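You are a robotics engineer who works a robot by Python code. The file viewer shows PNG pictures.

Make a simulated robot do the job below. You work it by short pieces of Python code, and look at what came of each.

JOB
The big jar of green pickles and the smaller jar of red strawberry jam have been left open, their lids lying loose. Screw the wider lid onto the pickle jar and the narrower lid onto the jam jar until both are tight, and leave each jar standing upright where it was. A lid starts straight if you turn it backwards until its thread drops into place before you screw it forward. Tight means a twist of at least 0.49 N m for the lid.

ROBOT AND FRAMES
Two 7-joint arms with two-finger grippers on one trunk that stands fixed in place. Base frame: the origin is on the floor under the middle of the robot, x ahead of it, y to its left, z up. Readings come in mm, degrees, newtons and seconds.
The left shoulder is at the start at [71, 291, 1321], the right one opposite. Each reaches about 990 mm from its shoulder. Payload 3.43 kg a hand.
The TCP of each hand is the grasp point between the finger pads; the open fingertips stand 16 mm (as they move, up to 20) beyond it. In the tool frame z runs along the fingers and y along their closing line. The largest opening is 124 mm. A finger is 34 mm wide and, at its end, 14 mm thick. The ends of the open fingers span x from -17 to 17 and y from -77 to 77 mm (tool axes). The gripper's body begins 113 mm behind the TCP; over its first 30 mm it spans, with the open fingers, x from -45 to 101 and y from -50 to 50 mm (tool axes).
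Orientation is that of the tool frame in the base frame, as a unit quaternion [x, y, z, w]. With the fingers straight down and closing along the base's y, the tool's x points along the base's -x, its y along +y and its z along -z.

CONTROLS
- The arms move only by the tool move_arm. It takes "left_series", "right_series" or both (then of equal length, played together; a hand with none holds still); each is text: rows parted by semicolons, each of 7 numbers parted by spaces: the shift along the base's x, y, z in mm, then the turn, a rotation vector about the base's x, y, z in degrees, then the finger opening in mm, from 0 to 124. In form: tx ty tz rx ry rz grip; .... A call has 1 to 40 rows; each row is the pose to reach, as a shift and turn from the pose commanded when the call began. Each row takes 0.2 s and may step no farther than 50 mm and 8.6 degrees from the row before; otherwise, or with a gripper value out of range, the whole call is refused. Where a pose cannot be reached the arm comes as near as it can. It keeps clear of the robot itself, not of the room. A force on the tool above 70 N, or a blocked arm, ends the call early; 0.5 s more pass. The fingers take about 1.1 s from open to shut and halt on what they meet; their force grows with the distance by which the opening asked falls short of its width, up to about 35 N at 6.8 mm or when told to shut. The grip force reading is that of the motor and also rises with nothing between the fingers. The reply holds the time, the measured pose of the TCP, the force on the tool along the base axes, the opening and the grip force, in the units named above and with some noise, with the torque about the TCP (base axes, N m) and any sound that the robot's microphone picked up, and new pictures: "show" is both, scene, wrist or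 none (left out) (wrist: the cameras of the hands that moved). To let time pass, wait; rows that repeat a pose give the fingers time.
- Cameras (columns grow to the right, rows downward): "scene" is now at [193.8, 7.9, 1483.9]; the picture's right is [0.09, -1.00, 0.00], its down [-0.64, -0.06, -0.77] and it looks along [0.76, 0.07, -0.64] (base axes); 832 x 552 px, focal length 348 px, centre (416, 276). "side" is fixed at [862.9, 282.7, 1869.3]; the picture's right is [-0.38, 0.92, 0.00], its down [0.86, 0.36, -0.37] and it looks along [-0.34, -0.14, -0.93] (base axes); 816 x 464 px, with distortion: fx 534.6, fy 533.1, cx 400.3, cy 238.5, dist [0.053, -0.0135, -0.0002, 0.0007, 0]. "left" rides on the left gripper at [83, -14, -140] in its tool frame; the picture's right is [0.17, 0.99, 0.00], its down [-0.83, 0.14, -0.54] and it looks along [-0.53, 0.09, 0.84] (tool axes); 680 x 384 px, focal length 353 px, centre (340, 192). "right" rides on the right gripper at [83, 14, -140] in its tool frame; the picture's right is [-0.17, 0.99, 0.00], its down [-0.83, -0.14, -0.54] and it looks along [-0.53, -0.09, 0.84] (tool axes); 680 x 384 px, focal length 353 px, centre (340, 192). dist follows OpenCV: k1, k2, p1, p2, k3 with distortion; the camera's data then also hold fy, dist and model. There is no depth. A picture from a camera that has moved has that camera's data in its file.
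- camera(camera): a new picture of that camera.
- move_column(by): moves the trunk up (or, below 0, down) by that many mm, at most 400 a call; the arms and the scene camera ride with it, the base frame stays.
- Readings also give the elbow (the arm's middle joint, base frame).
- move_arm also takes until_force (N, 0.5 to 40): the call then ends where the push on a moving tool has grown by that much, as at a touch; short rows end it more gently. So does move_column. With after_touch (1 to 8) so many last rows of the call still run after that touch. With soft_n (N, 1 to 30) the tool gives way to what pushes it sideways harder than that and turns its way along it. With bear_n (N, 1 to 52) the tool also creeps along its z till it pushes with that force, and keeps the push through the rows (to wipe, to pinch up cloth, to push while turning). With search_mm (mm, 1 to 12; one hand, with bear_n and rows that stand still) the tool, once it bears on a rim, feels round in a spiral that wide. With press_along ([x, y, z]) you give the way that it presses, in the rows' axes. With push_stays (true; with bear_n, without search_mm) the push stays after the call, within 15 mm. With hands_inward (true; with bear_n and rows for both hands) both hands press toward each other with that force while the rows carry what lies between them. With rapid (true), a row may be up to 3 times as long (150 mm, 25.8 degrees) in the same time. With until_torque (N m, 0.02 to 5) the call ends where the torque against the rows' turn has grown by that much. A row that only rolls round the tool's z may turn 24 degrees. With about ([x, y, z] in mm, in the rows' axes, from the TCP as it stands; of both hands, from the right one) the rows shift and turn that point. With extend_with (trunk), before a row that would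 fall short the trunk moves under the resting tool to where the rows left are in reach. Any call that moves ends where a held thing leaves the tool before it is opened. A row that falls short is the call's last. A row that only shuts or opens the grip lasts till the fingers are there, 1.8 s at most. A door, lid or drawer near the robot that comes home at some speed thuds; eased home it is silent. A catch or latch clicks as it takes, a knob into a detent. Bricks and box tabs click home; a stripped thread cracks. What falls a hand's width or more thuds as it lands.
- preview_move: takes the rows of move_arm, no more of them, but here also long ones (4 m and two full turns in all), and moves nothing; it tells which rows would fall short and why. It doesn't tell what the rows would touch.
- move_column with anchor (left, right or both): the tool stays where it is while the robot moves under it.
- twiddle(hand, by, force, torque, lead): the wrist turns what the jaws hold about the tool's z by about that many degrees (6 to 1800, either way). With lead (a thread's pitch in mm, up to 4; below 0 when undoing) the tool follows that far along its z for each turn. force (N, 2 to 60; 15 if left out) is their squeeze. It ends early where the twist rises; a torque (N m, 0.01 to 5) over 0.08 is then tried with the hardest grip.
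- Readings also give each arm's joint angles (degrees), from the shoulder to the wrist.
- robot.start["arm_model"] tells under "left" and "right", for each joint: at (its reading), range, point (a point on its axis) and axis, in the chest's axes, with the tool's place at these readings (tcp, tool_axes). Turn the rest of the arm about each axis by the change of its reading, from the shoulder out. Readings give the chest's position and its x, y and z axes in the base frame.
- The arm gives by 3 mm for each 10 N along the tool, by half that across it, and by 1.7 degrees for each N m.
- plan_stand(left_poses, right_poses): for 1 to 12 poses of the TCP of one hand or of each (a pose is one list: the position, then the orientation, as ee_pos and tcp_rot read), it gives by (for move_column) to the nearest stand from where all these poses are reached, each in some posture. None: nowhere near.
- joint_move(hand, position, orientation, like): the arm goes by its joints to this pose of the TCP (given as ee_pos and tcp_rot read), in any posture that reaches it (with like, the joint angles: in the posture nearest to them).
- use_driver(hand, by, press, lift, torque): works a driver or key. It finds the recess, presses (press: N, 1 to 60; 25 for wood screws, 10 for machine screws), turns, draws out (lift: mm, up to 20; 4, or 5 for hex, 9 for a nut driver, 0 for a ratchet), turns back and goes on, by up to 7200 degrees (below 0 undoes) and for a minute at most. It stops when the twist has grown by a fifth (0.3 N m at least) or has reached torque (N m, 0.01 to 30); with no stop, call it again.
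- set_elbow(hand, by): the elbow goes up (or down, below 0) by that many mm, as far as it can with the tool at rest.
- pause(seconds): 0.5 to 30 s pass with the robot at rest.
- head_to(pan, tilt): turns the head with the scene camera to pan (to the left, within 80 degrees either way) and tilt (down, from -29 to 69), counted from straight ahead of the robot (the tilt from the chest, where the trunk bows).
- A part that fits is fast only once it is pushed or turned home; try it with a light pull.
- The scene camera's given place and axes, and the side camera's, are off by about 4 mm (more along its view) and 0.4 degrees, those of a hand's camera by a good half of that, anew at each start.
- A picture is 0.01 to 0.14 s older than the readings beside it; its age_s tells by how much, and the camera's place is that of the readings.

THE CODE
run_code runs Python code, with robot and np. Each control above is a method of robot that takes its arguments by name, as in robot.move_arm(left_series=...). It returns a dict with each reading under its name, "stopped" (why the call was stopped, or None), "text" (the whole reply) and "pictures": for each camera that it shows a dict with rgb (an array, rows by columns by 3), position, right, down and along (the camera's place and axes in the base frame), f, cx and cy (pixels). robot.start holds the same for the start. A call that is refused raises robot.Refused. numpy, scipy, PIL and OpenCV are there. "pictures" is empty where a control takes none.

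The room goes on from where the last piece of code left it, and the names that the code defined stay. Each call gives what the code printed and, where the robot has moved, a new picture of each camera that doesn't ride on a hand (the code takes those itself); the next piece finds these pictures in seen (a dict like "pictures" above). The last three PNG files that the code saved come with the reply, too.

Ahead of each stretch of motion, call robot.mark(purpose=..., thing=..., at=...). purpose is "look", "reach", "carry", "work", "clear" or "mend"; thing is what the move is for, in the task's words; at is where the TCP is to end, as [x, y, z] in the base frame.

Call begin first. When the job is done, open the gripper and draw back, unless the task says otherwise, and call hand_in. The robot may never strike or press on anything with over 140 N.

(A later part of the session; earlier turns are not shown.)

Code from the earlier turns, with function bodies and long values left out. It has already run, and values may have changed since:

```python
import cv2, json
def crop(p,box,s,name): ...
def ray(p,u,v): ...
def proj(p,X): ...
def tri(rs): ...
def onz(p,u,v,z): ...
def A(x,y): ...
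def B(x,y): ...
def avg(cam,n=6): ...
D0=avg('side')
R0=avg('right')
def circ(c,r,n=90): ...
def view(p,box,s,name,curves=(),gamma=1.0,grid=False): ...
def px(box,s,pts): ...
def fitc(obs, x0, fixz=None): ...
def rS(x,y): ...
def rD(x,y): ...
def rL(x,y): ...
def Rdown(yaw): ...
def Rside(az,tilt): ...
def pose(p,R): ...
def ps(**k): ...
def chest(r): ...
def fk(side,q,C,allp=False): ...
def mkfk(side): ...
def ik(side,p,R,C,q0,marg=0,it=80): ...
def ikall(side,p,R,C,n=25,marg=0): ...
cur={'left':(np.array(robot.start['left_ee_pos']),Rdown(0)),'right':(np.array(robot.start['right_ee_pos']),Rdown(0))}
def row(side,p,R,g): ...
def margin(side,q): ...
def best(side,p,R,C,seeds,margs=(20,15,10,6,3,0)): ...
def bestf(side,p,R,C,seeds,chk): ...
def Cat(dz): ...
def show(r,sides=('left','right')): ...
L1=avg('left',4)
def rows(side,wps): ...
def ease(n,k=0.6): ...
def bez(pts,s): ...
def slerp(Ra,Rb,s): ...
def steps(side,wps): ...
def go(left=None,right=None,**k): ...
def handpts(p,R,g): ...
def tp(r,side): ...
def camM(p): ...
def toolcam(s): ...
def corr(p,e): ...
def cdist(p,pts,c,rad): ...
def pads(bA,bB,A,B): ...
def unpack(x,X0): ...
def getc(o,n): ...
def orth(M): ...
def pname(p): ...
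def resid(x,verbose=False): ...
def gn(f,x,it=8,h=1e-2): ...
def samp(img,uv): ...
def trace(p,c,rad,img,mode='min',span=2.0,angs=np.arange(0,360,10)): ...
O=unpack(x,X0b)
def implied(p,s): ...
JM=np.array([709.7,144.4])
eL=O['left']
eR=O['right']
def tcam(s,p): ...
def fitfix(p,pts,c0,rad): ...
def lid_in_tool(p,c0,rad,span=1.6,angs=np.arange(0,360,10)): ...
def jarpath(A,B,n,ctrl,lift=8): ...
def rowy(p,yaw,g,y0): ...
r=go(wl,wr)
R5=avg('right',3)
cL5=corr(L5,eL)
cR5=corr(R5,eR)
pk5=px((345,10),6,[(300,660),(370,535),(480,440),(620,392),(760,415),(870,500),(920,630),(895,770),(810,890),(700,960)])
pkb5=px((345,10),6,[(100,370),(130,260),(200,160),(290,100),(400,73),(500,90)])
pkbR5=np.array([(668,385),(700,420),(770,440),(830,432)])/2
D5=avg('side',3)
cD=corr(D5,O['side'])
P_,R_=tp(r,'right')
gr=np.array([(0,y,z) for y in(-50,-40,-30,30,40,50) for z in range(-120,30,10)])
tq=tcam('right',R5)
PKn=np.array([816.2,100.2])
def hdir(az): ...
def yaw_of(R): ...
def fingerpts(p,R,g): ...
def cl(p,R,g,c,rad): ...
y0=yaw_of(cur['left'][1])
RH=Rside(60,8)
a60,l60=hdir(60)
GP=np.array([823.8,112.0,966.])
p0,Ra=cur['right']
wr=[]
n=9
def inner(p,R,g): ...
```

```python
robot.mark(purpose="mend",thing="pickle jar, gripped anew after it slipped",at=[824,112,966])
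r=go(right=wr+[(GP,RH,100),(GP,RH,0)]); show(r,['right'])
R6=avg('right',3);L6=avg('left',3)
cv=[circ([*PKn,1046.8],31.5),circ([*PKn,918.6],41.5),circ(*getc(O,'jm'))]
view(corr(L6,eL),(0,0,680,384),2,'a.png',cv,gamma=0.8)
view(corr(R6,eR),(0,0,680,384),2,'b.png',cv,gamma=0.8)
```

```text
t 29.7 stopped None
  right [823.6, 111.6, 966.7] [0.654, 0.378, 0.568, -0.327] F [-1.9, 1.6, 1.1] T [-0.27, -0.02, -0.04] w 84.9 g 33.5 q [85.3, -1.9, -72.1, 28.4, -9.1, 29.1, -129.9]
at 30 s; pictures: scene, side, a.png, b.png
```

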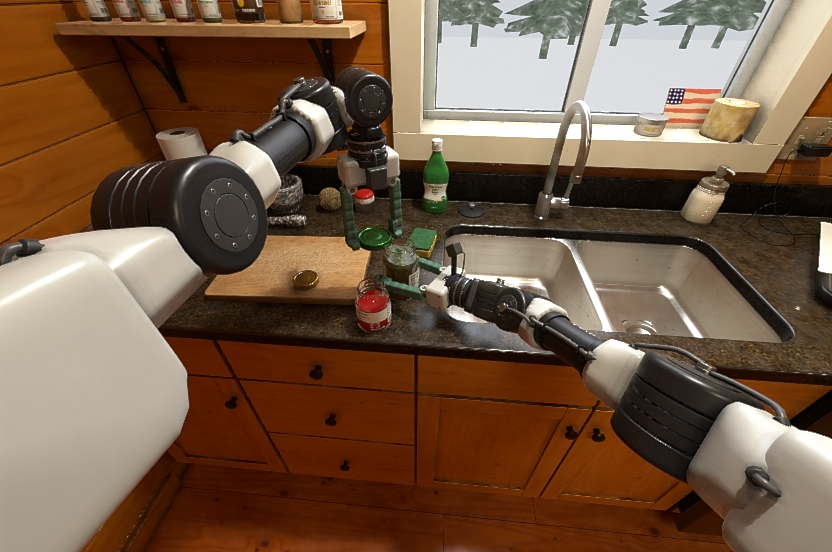

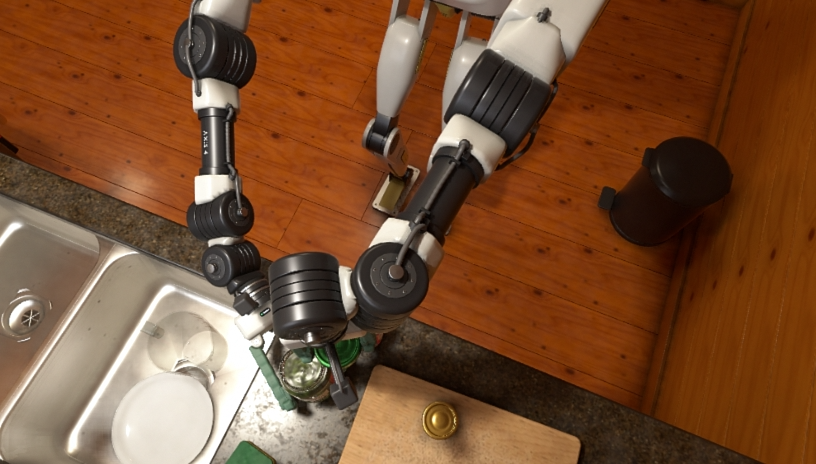

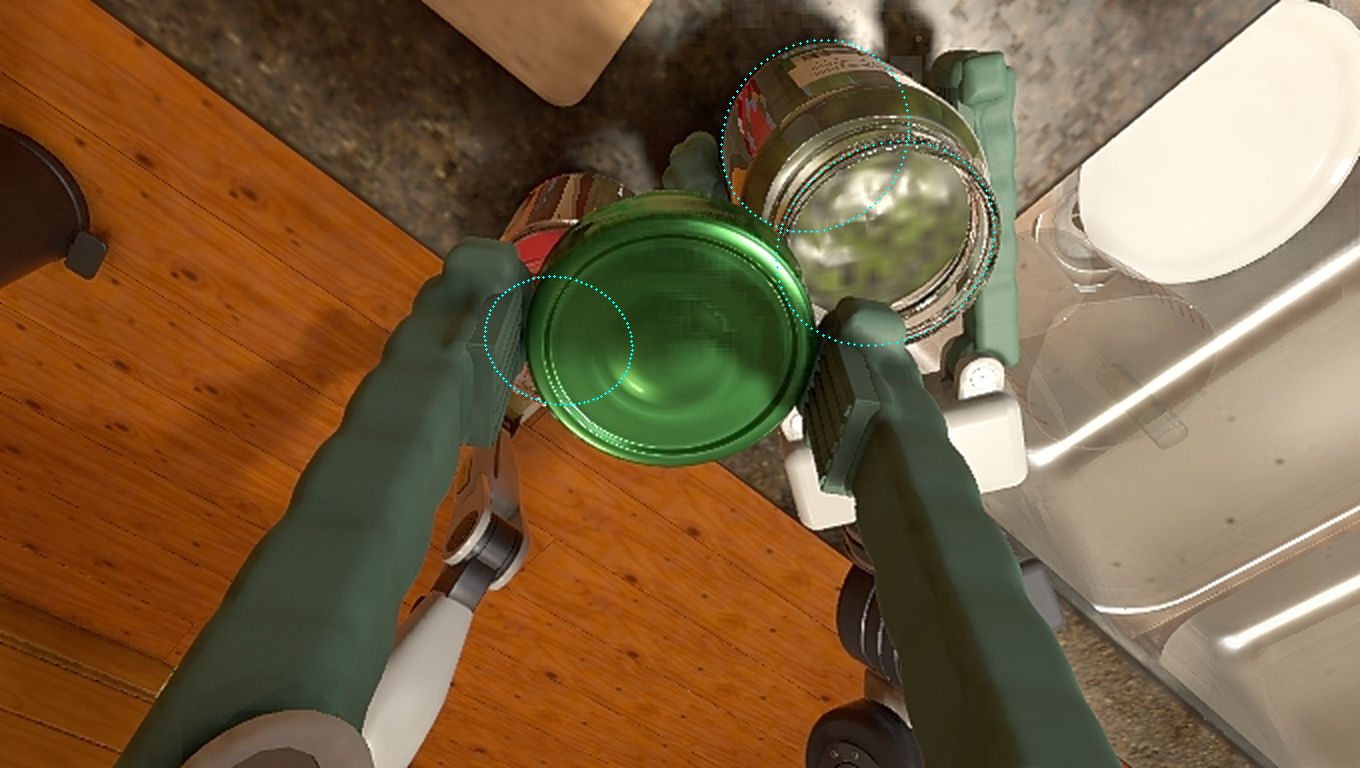

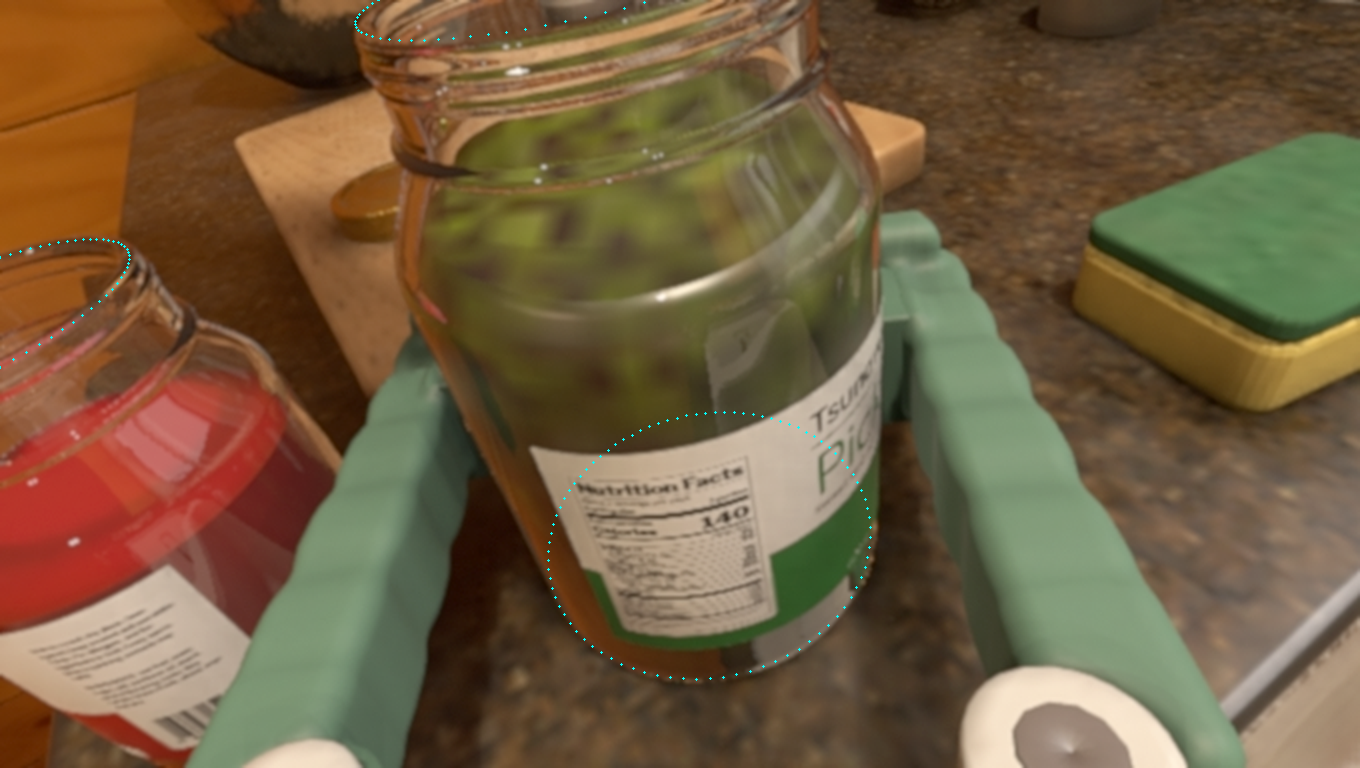

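```python
def shift(pa,pb,box):
    a=cv2.cvtColor(pa['rgb'],cv2.COLOR_RGB2GRAY).astype(np.float32); b=cv2.cvtColor(pb['rgb'],cv2.COLOR_RGB2GRAY).astype(np.float32)
    t=a[box[1]:box[3],box[0]:box[2]]; m=cv2.matchTemplate(b,t,cv2.TM_CCOEFF_NORMED); _,v,_,(x,y)=cv2.minMaxLoc(m)
    dx=0.5*(m[y,x-1]-m[y,x+1])/(m[y,x-1]-2*m[y,x]+m[y,x+1]); dy=0.5*(m[y-1,x]-m[y+1,x])/(m[y-1,x]-2*m[y,x]+m[y+1,x])
    return round(x+dx-box[0],2),round(y+dy-box[1],2),round(v,2)
robot.mark(purpose="carry",thing="pickle jar, to within the lid hand's reach",at=[736,55,966])
r=go(right=[(GP+[0,0,2],RH,0),(GP+[0,0,4],RH,0),(GP+[0,0,4],RH,0),(GP+[0,0,4],RH,0)]); show(r,['right'])
R7=avg('right',3); LB=(285,232,385,310)
print(shift(R6,R7,LB),shift(R6,R7,(545,90,640,190)))
view(R7,(0,0,680,384),2,'b.png',gamma=0.8)
```

```text
t 30.6 stopped None
  right [825.6, 107.6, 967.7] [0.655, 0.376, 0.568, -0.327] F [-0.4, -0.8, -10.3] T [0.1, -0.06, 0.03] w 84.9 g 33.7 q [85.3, -1.5, -72.0, 28.9, -9.2, 28.9, -129.9]
(np.float32(0.04), np.float32(0.05), 1.0) (np.float32(-6.26), np.float32(-0.75), 0.99)
at 31 s; pictures: scene, side, b.png
```

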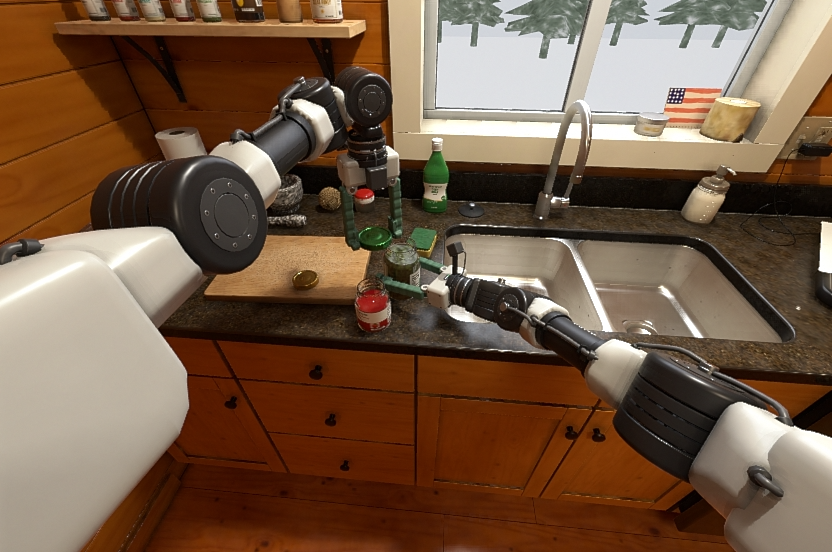

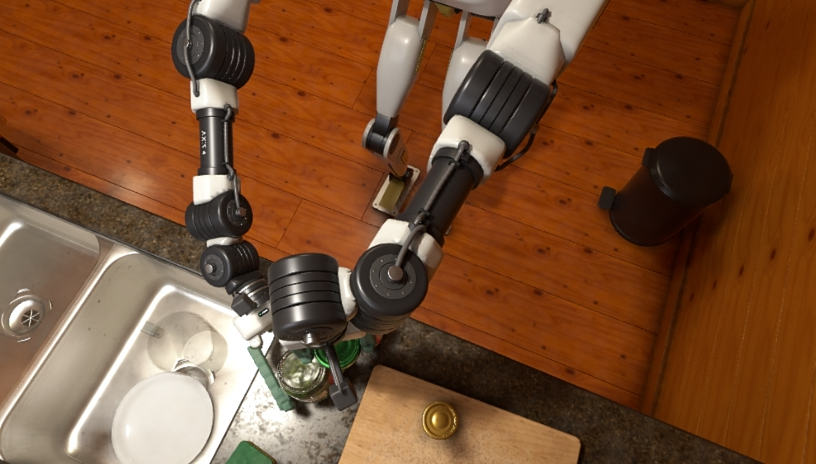

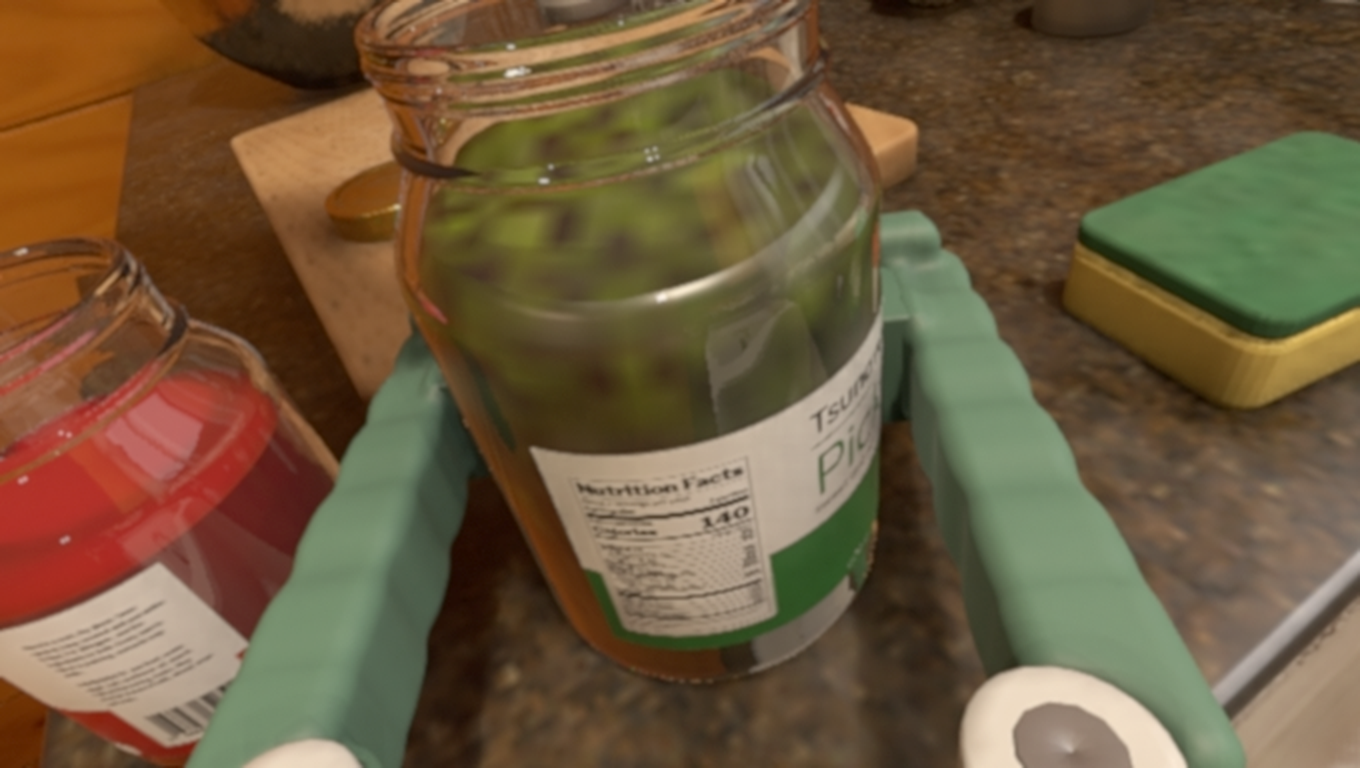

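```python
W=np.array([733.,42.]); AZW=78
def jarpose(s,h):
    c=bez([(816.8,99.9),(795,50),(775,49),W],s); az=60+(AZW-60)*min(1,s/0.8)
    return np.array([*c,966+h])+14*hdir(az)[0],Rside(az,8),c
for s in np.linspace(0,1,11):
    p,R,c=jarpose(s,11); print(round(s,1),c.round(),p.round(),cl(p,R,85,JM,37),round(np.hypot(*(c-JM))-78.5))
wr=[(*jarpose(0,8)[:2],0),(*jarpose(0.01,11)[:2],0)]+[(*jarpose(0.01+0.44*s,11)[:2],0) for s in ease(7,0.8)]
wr2=[(*jarpose(0.45+0.55*s,11)[:2],0) for s in ease(8,0.8)]
print(steps('right',wr),robot.preview_move(right_series=rows('right',wr+wr2))['text'])
r=go(right=wr); show(r,['right']); print(cur['right'][0])
R8=avg('right',3); print(shift(R6,R8,LB))
view(R8,(0,0,680,384),2,'b.png',gamma=0.8)
```

```text
0.0 [817. 100.] [824. 112. 977.] 19.6 37
0.1 [810.  86.] [817.  99. 977.] 19.8 38
0.2 [804.  75.] [810.  88. 977.] 17.7 38
0.3 [797.  67.] [803.  80. 977.] 14.1 38
0.4 [790.  60.] [795.  73. 977.] 12.0 38
0.5 [782.  55.] [787.  68. 977.] 10.6 37
0.6 [774.  51.] [778.  64. 977.] 10.0 35
0.7 [766.  48.] [769.  62. 977.] 11.1 33
0.8 [756.  46.] [759.  60. 977.] 14.5 30
0.9 [745.  44.] [748.  58. 977.] 18.0 28
1.0 [733.  42.] [736.  56. 977.] 22.4 27
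[10.8  2. ] every row is in reach
t 33.0 stopped None
  right [792.0, 69.5, 980.0] [0.62, 0.431, 0.537, -0.376] F [-0.4, 0.0, -9.5] T [0.13, -0.06, 0.02] w 84.9 g 33.6 q [86.7, 7.2, -75.2, 37.5, -15.0, 36.9, -129.6]
[791.05429436  70.40509929 977.        ]
(np.float32(0.03), np.float32(0.05), 0.99)
at 33 s; pictures: scene, side, b.png
```

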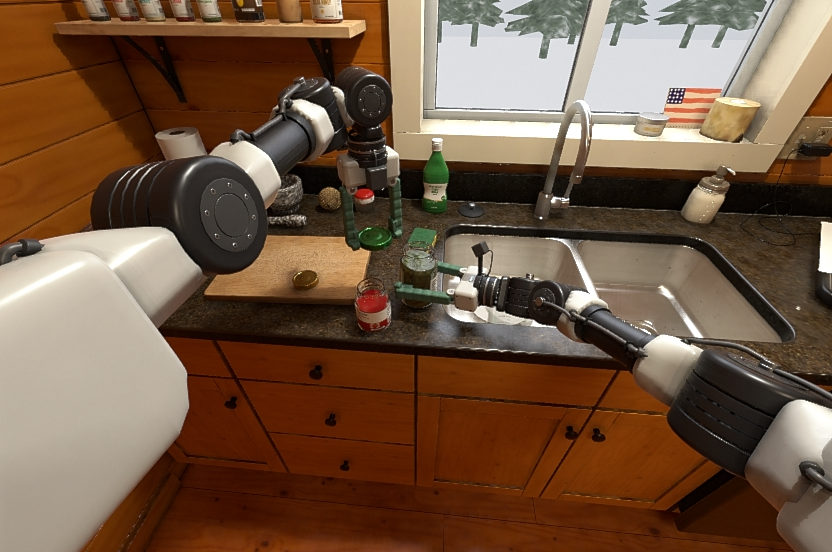

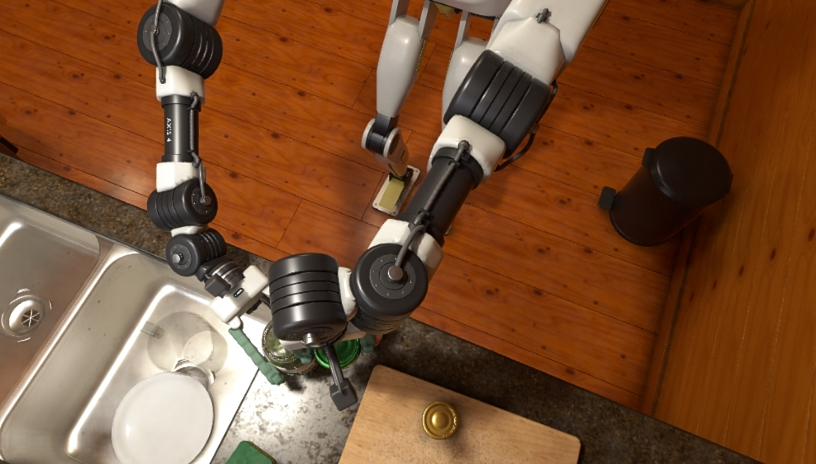

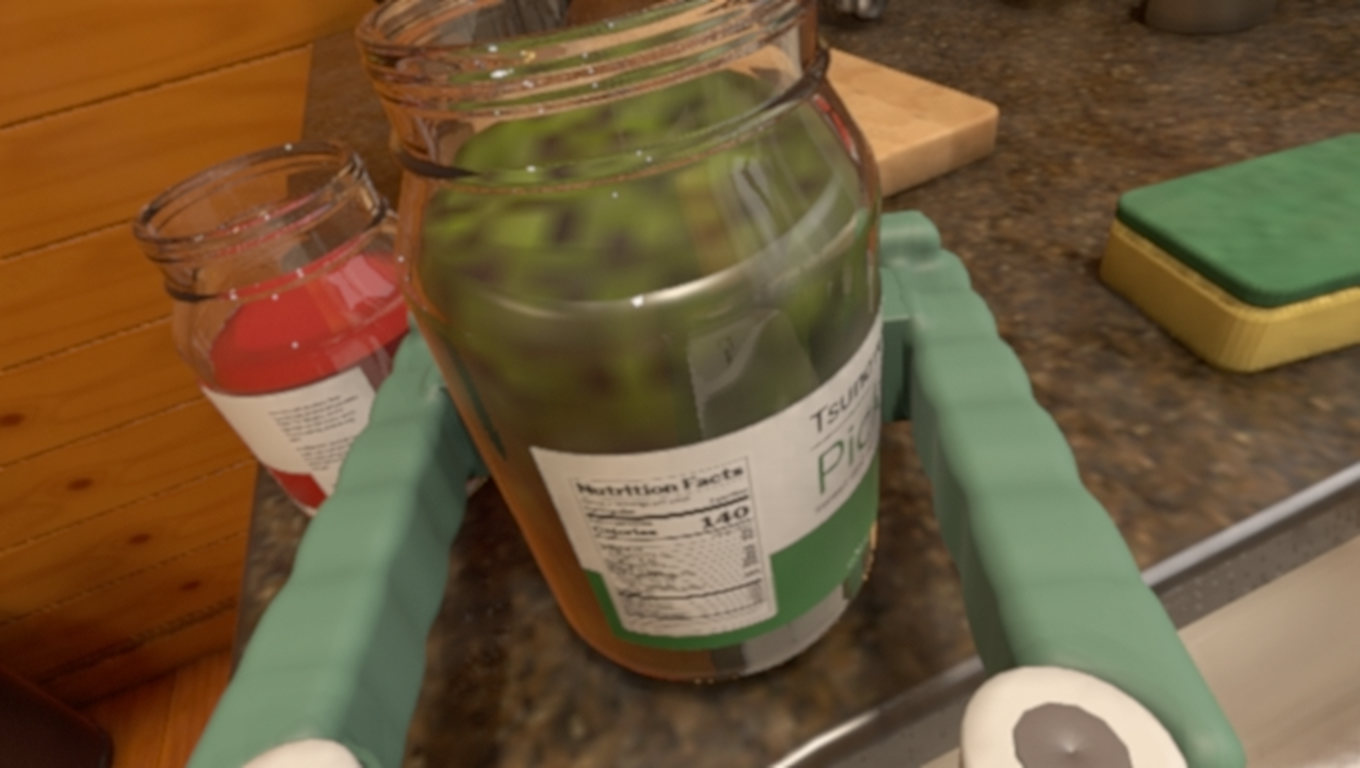

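```python
wr2=[(*jarpose(0.45+0.55*s,11-7*s**2)[:2],0) for s in ease(9,0.8)]
r=go(right=wr2); show(r,['right']); print(cur['right'][0])
R9=avg('right',2); print(shift(R6,R9,LB))
if r['stopped'] is None:
    p,R=cur['right']; dz=r['right_ee_pos'][2]-966.7
    print('gap',dz)
    r=go(right=[(p+[0,0,-(dz+2)*k/3],R,0) for k in (1,2,3)],until_force=7); show(r,['right']); print(cur['right'][0])
    R9=avg('right',3); print(shift(R6,R9,LB))
view(R9,(0,0,680,384),2,'b.png',gamma=0.8)
```

```text
t 35.9 stopped None
  right [736.4, 54.3, 970.5] [0.587, 0.473, 0.511, -0.412] F [-0.2, 0.0, -10.4] T [0.1, -0.05, 0.02] w 84.9 g 34.0 q [85.2, 14.4, -77.4, 49.1, -17.4, 39.3, -130.8]
[735.91076367  55.69406641 970.        ]
(np.float32(0.03), np.float32(0.05), 0.99)
gap 3.7999999999999545
t 36.7 stopped None
  right [736.2, 53.7, 967.2] [0.587, 0.473, 0.512, -0.412] F [-0.6, -0.7, -6.6] T [-0.09, 0.04, 0.03] w 84.9 g 33.1 q [84.9, 14.1, -77.6, 48.5, -17.1, 39.8, -131.0]
[735.91076367  55.69406641 964.2       ]
(np.float32(0.02), np.float32(0.04), 0.99)
at 37 s; pictures: scene, side, b.png
```

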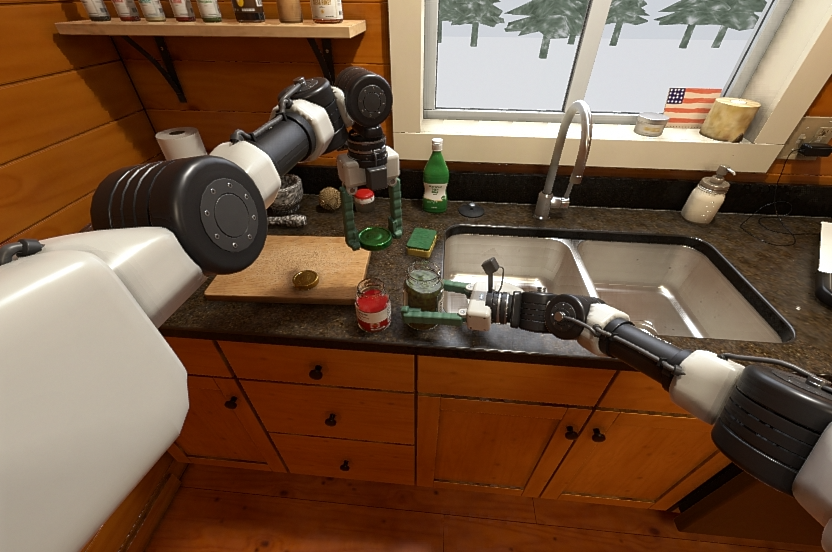

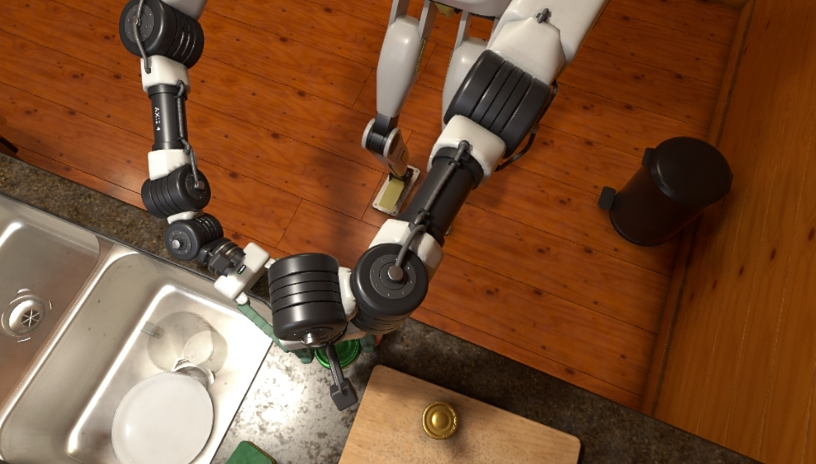

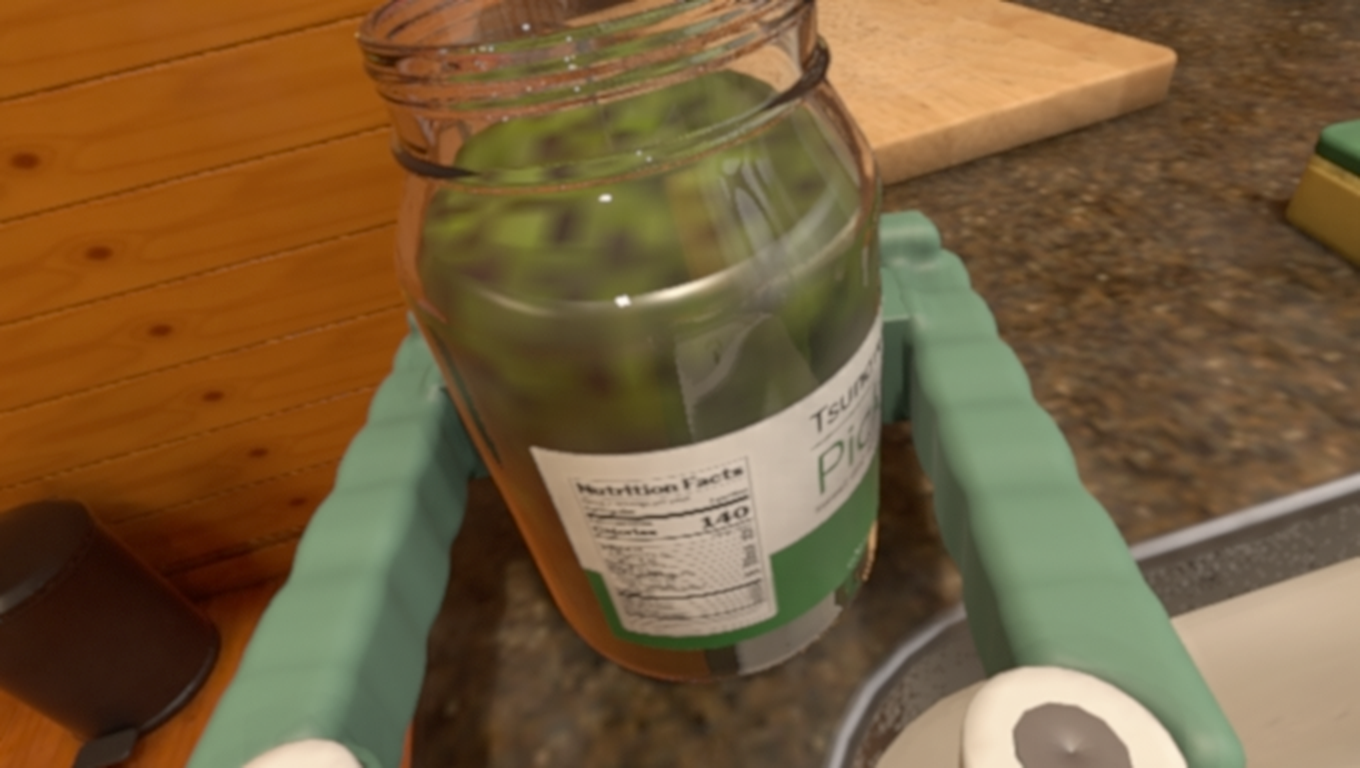

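```python
Wj=np.array([733.2,40.2])
p0,Ra=cur['left']; n=7
wl=[(bez([p0,(748,80,1102),(*Wj,1104),(*Wj,1090)],s),slerp(Ra,Rdown(-170),s),58) for s in ease(n,0.7)]
p,R=cur['right']; wr=[(p+[0,0,-2.0*min(1,(k+1)/2)],R,0) for k in range(n)]
pv=robot.preview_move(left_series=rows('left',wl),right_series=rows('right',wr))['text']; print(pv,steps('left',wl))
y0=yaw_of(Ra)
pv2=robot.preview_move(left_series=rows('left',wl)+'; '+'; '.join(rowy((*Wj,1058),y,58,y0) for y in range(-170,171,20)))['text']; print(pv2)
if 'every row' in pv:
    robot.mark(purpose="carry",thing="wider green lid onto the pickle jar",at=[733,40,1063])
    r=go(wl,wr); show(r); print([l for l in r['text'].split('\n') if 'allow' in l])
    L10=avg('left',4);R10=avg('right',4)
    cv=[circ([*Wj,1046.8],31.5),circ([*Wj,918.6],41.5),circ([*Wj,1000],41.5),circ(*getc(O,'jm'))]
    view(corr(L10,eL),(170,20,510,300),4,'a.png',cv,gamma=0.8)
    view(corr(R10,eR),(0,0,680,384),2,'b.png',cv,gamma=0.8)
```

```text
every row is in reach [28.1  4.5]
every row is in reach
t 38.7 stopped None
  left [732.0, 40.0, 1089.9] [0.996, 0.09, -0.002, 0.001] F [-0.4, 0.0, -0.2] T [0.0, -0.02, -0.02] w 70.1 g 34.5 q [109.5, -16.5, 10.3, 13.2, -58.0, -104.0, -97.0]
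  right [736.4, 54.2, 967.0] [0.588, 0.473, 0.511, -0.411] F [2.7, 1.3, -0.6] T [-0.04, 0.01, 0.01] w 84.9 g 33.2 q [85.1, 13.9, -77.8, 48.1, -17.1, 40.0, -131.0]
["left joints allow a turn about the tool's z of: [70.0, -80.0]", "right joints allow a turn about the tool's z of: [350.0, -120.0]"]
at 39 s; pictures: scene, side, a.png, b.png
```

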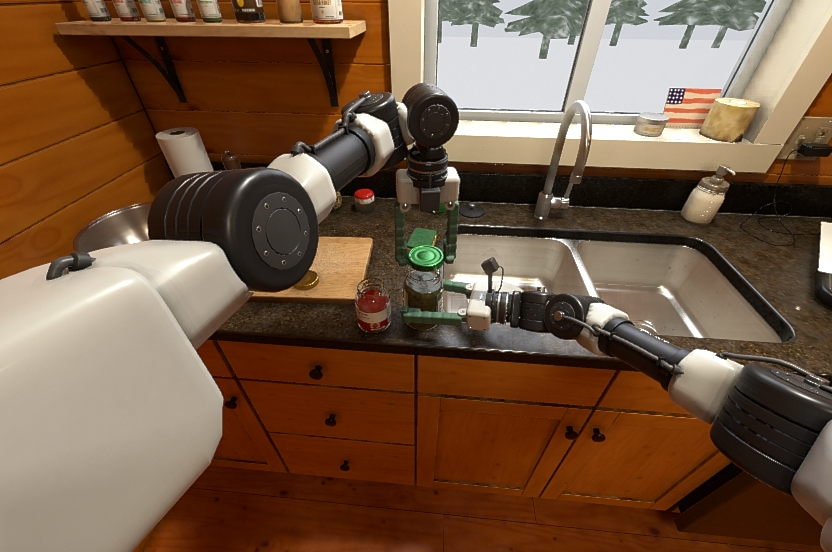

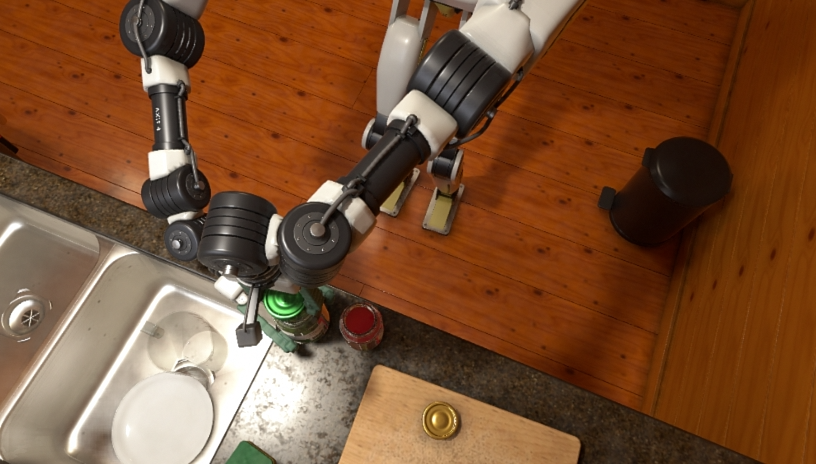

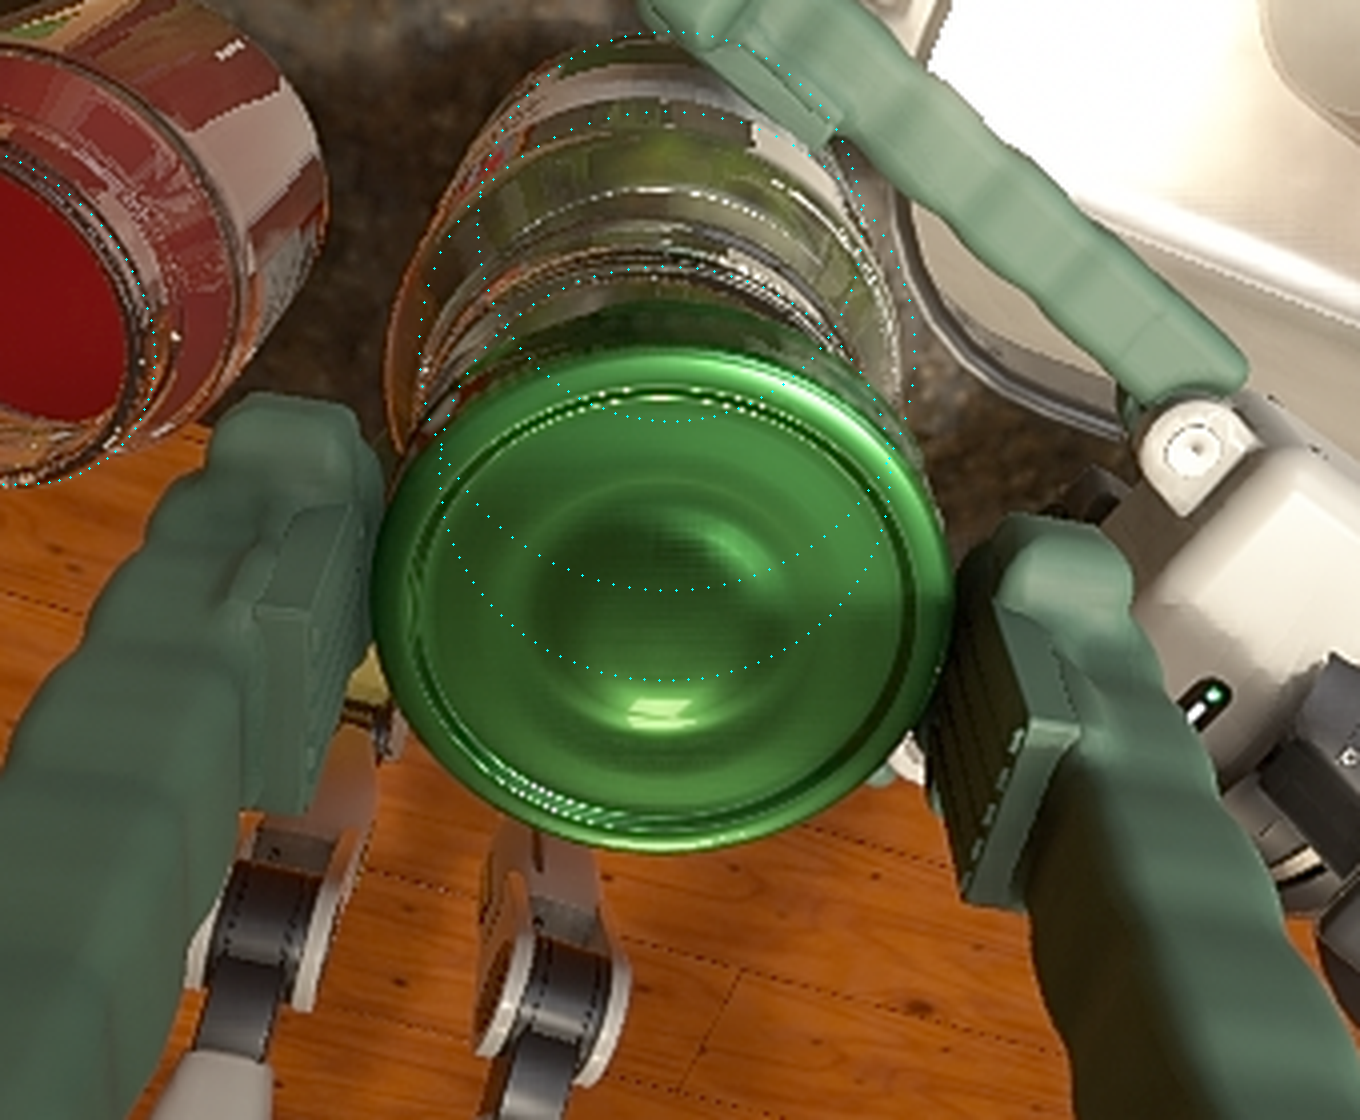

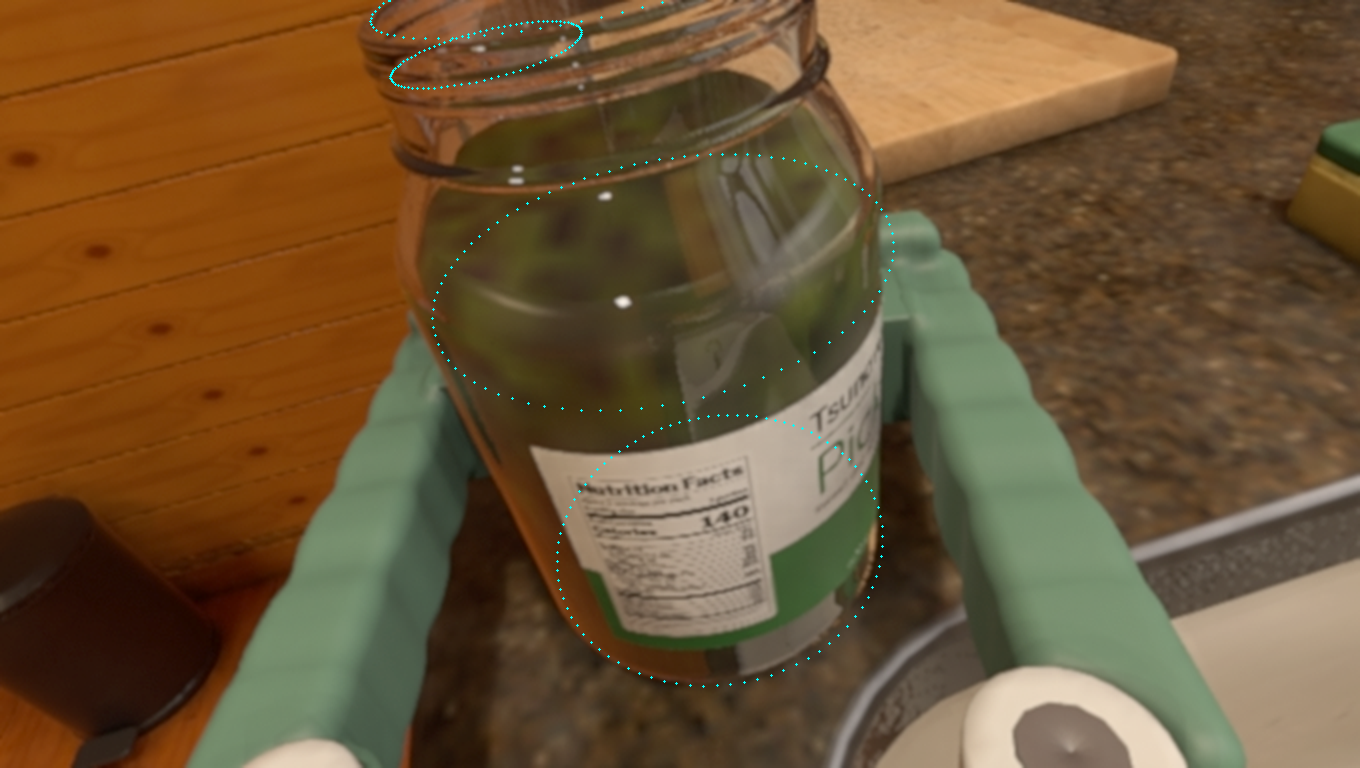

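```python
view(L10,(255,20,420,160),8,'a.png',gamma=0.8)
c,e,k=lid_in_tool(L10,(0,0,6.8),29.29); print(c,e,k)
print(implied(L10,'left')[0],r['left_ee_pos'],cur['left'][0])
```

```text
[ 0.5  -0.09  6.55] 0.11 26
[ 732.26484021   39.94355651 1090.51177948] [732.0, 40.0, 1089.9] [ 733.2   40.2 1090. ]
at 39 s; pictures: a.png
```

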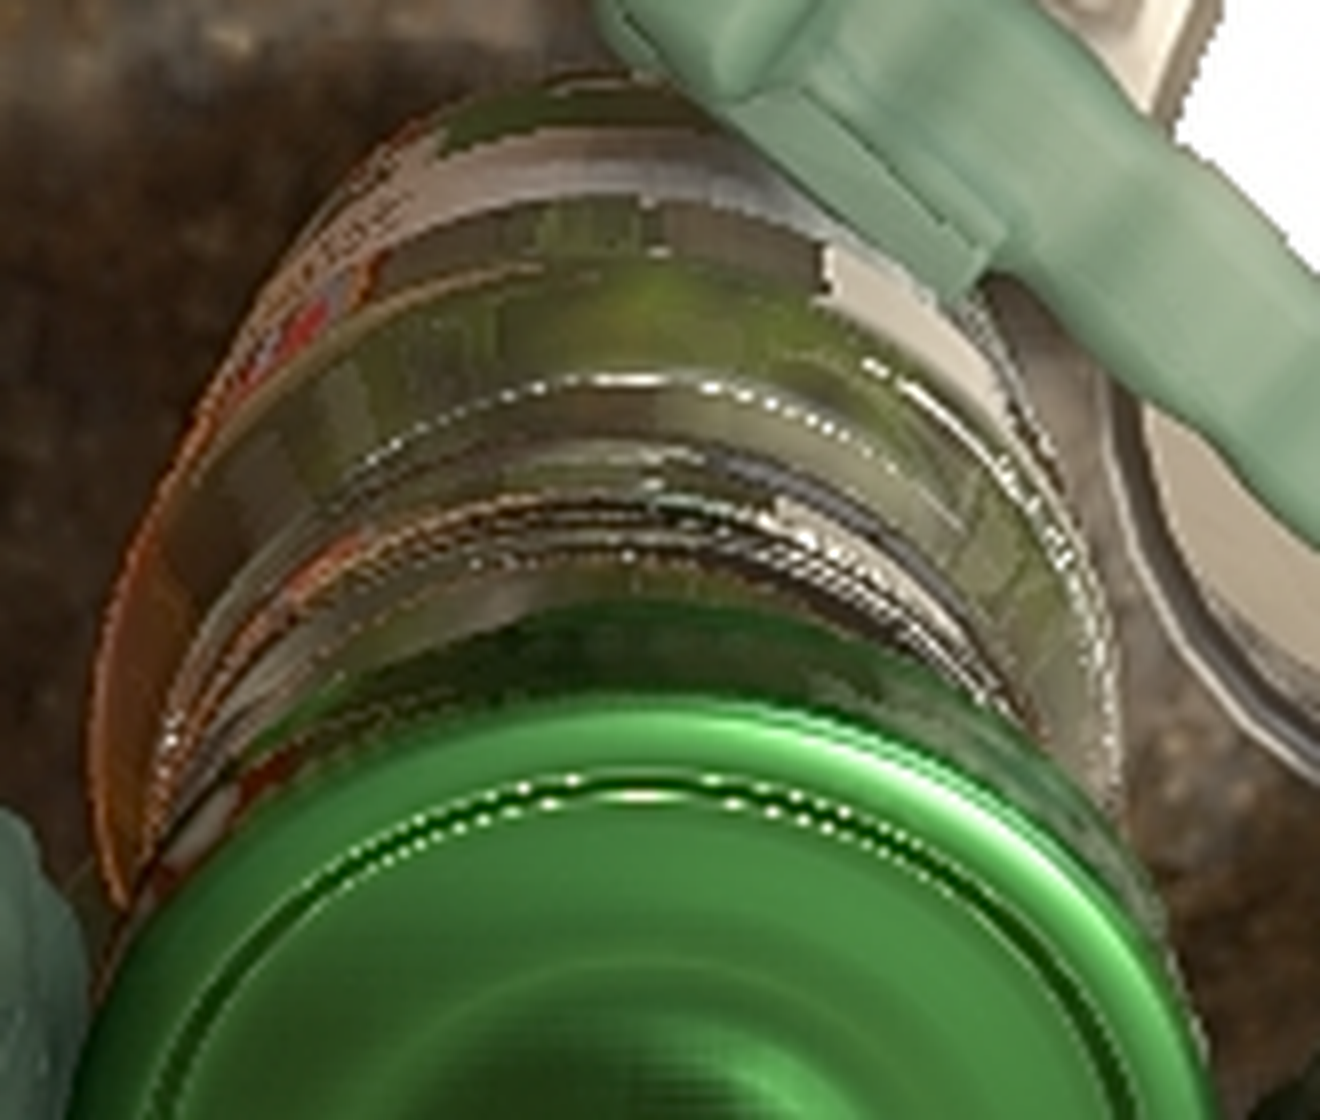

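```python
def sil_res(p,pts,c,prof,sgn=1):
    # signed distance (mm) of the pixel rays to a body of revolution about the vertical through c
    zs=np.linspace(prof[0][0],prof[-1][0],300); rs=np.interp(zs,[a for a,b in prof],[b for a,b in prof]); out=[]
    for u,v in pts:
        o,d=ray(p,u,v); t=(zs-o[2])/d[2]; X=o[:2]+t[:,None]*d[:2]
        out.append((np.hypot(*(X-c).T)-rs).min())
    return np.array(out)
b5=(345,10); b10=(255,20)
sil5=px(b5,6,[(122,540),(100,370),(130,260),(200,160),(290,100),(400,73),(500,90),(620,155),(740,240),(830,330),(890,440)])
sil10=px(b10,8,[(105,880),(88,740),(100,630),(150,510),(240,360),(330,220),(430,115),(540,80),(1122,740),(1110,610),(1060,470),(990,310)])
sil1=px((295,165),7,[(158,200),(260,98),(375,66),(470,72),(545,98),(630,180),(662,255),(130,280),(115,480),(97,700),(110,790),(690,370),(730,540),(755,680),(742,770)])
in5=px(b5,6,[(305,665),(375,545),(470,462),(545,415),(640,401),(760,425)])
out5=px(b5,6,[(275,645),(378,492),(480,413),(600,370),(700,368),(800,412),(900,505),(935,640),(908,770),(840,872),(720,962)])
in10=px(b10,8,[(215,730),(290,645),(390,590),(480,562),(628,555),(760,574),(860,620)])
out10=px(b10,8,[(178,765),(228,660),(300,592),(400,535),(520,503),(620,497),(740,508),(850,555),(950,637),(1020,722)])
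cL10=corr(L10,eL); cL1=corr(L1,eL+O['L1'])
def f(x):
    c5=x[0:2];c10=x[2:4];rb,zsh,rin,rout,zin,zout=x[4:10]; c1=O['pkc']
    prof=[(914,rb-4),(916,rb-1.2),(919,rb),(zsh,rb),(zsh+5,rb-1.2),(zsh+12,rb-5),(1024,31)]
    return np.r_[sil_res(cL5,sil5,c5,prof)/.4,sil_res(cL10,sil10,c10,prof)/.4,sil_res(cL1,sil1,c1,prof)/.6,
      cdist(cL5,in5,[*c5,zin],rin)/.7,cdist(cL10,in10,[*c10,zin],rin)/.7,cdist(cL5,out5,[*c5,zout],rout)/.7,cdist(cL10,out10,[*c10,zout],rout)/.7,(zin-1046.8)/1,(zout-1045)/2]
x,J,c=gn(f,np.array([816.2,100.2,731,44,41.5,1003,29.5,32,1046.8,1045.])); print(x.round(2),c,np.sqrt(np.diag(np.linalg.inv(J.T@J))).round(2)); print(f(x).round(1))
PKfit=x.copy()
Pi,Ri=implied(L10,'left'); print('rim in tool',Ri.inv().apply([*x[2:4],1046.8]-Pi).round(2))
view(cL10,(255,20,420,160),8,'a.png',[circ([*x[2:4],x[8]],x[6],180),circ([*x[2:4],x[9]],x[7],180),circ([*x[2:4],919],x[4],180),circ([*x[2:4],x[5]],x[4],180)],gamma=0.8)
```

```text
[ 816.08  100.03  732.55   43.38   41.52 1012.22   30.79   33.08 1048.61
 1045.64] 93.34777083376507 [0.13 0.23 0.23 0.12 0.13 0.52 0.27 0.13 0.81 0.53]
[ 1.2  0.9  0.6  1.2  0.8  0.8  0.1  1.4  0.  -2.1 -0.4  1.5  1.1  1.2
  0.5 -0.8 -2.8 -0.3 -2.6 -1.9 -0.   1.   0.3 -0.3 -0.2 -1.1 -1.1 -0.5
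 -1.3 -0.2  1.4  0.2 -0.5 -0.1  0.5  1.1  0.2 -0.6  1.9  2.2  1.3 -1.8
 -1.1  0.5 -1.8 -1.9 -0.3  0.5  1.6  0.1 -0.6  0.9  2.1  0.5 -1.  -1.4
  1.2  0.5  0.5 -0.3 -0.4 -0.5  2.1 -0.3 -0.3 -0.1  0.3  0.2 -1.4 -1.2
 -0.4 -0.9  1.8  0.3]
rim in tool [ 1.01 -3.31 43.71]
at 39 s; pictures: a.png
```

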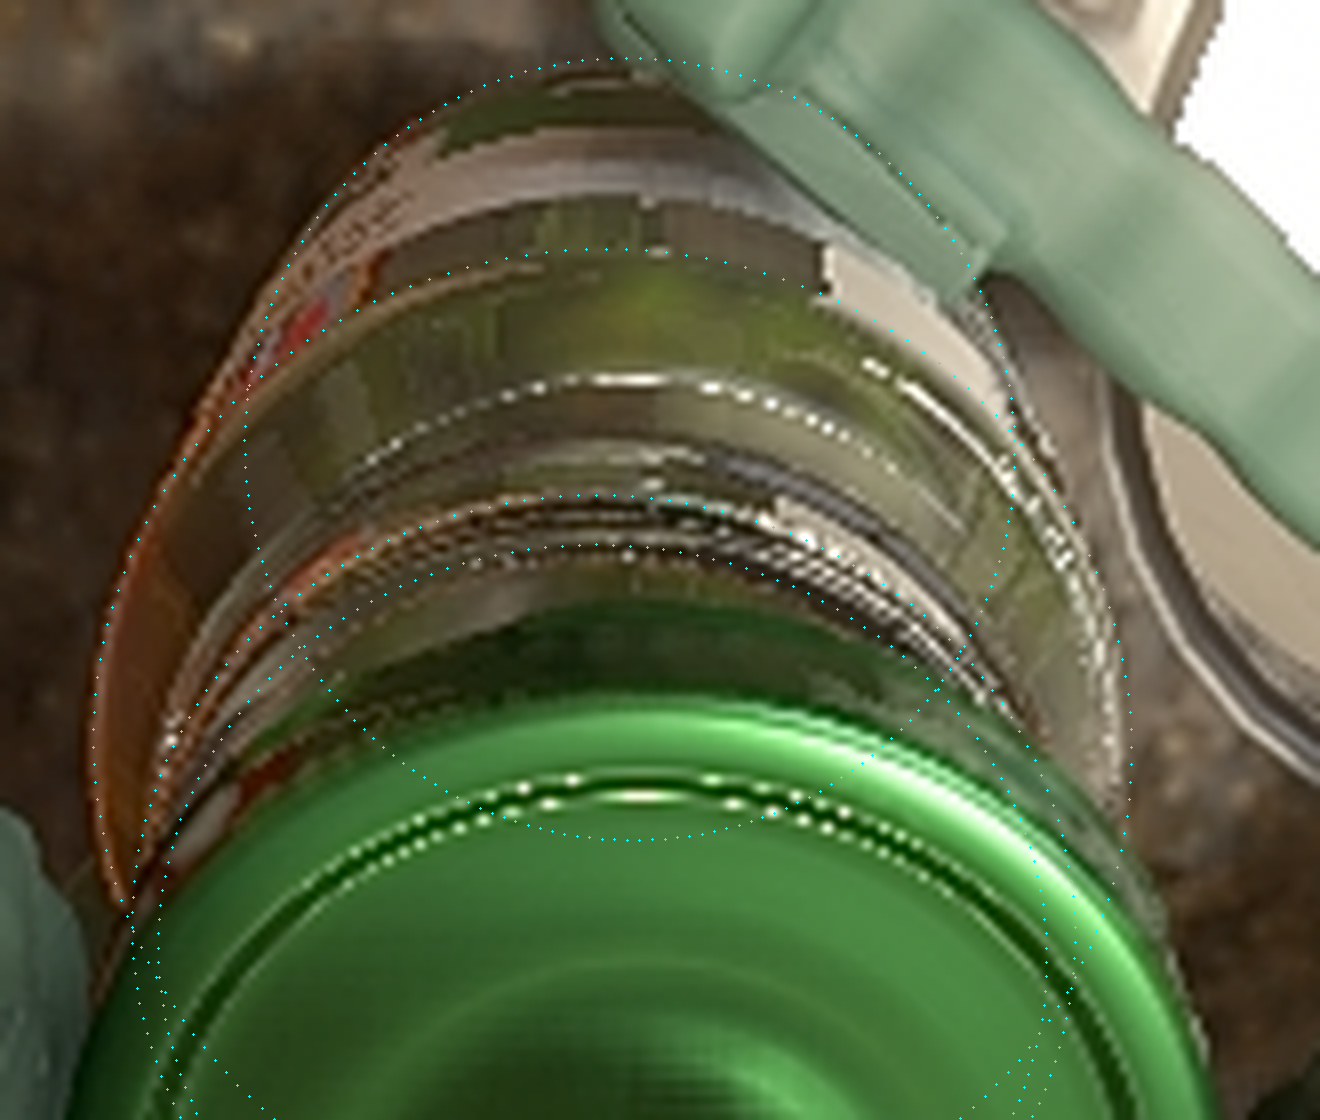

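```python
T=np.array([732.3,43.4])
r=go([((*T,1080),Rdown(-170),58),((*T,1073),Rdown(-170),58),((*T,1071),Rdown(-170),58)]); show(r)
L11=avg('left',4);R11=avg('right',4); print(implied(L11,'left')[0])
x=PKfit
cv=[circ([*x[2:4],x[8]],x[6],180),circ([*x[2:4],x[9]],x[7],180),circ([*x[2:4],919],x[4],180),circ([*x[2:4],x[5]],x[4],180)]
view(corr(L11,eL),(245,25,425,185),7,'a.png',cv,gamma=0.8)
view(R11,(140,0,460,130),4,'b.png',gamma=0.8)
```

```text
t 39.5 stopped None
  left [732.8, 41.8, 1072.5] [0.996, 0.09, -0.002, 0.001] F [0.8, 0.1, 0.1] T [0.01, 0.04, 0.03] w 70.1 g 34.8 q [107.6, -16.1, 9.0, 14.1, -59.6, -102.8, -95.8]
  right [736.3, 54.1, 967.0] [0.589, 0.473, 0.511, -0.41] F [2.1, 2.4, 0.1] T [-0.07, 0.04, 0.04] w 84.9 g 33.1 q [85.1, 14.0, -77.7, 48.1, -17.1, 39.9, -131.0]
[ 731.29629678   41.78520449 1073.44919019]
at 39 s; pictures: scene, side, a.png, b.png
```

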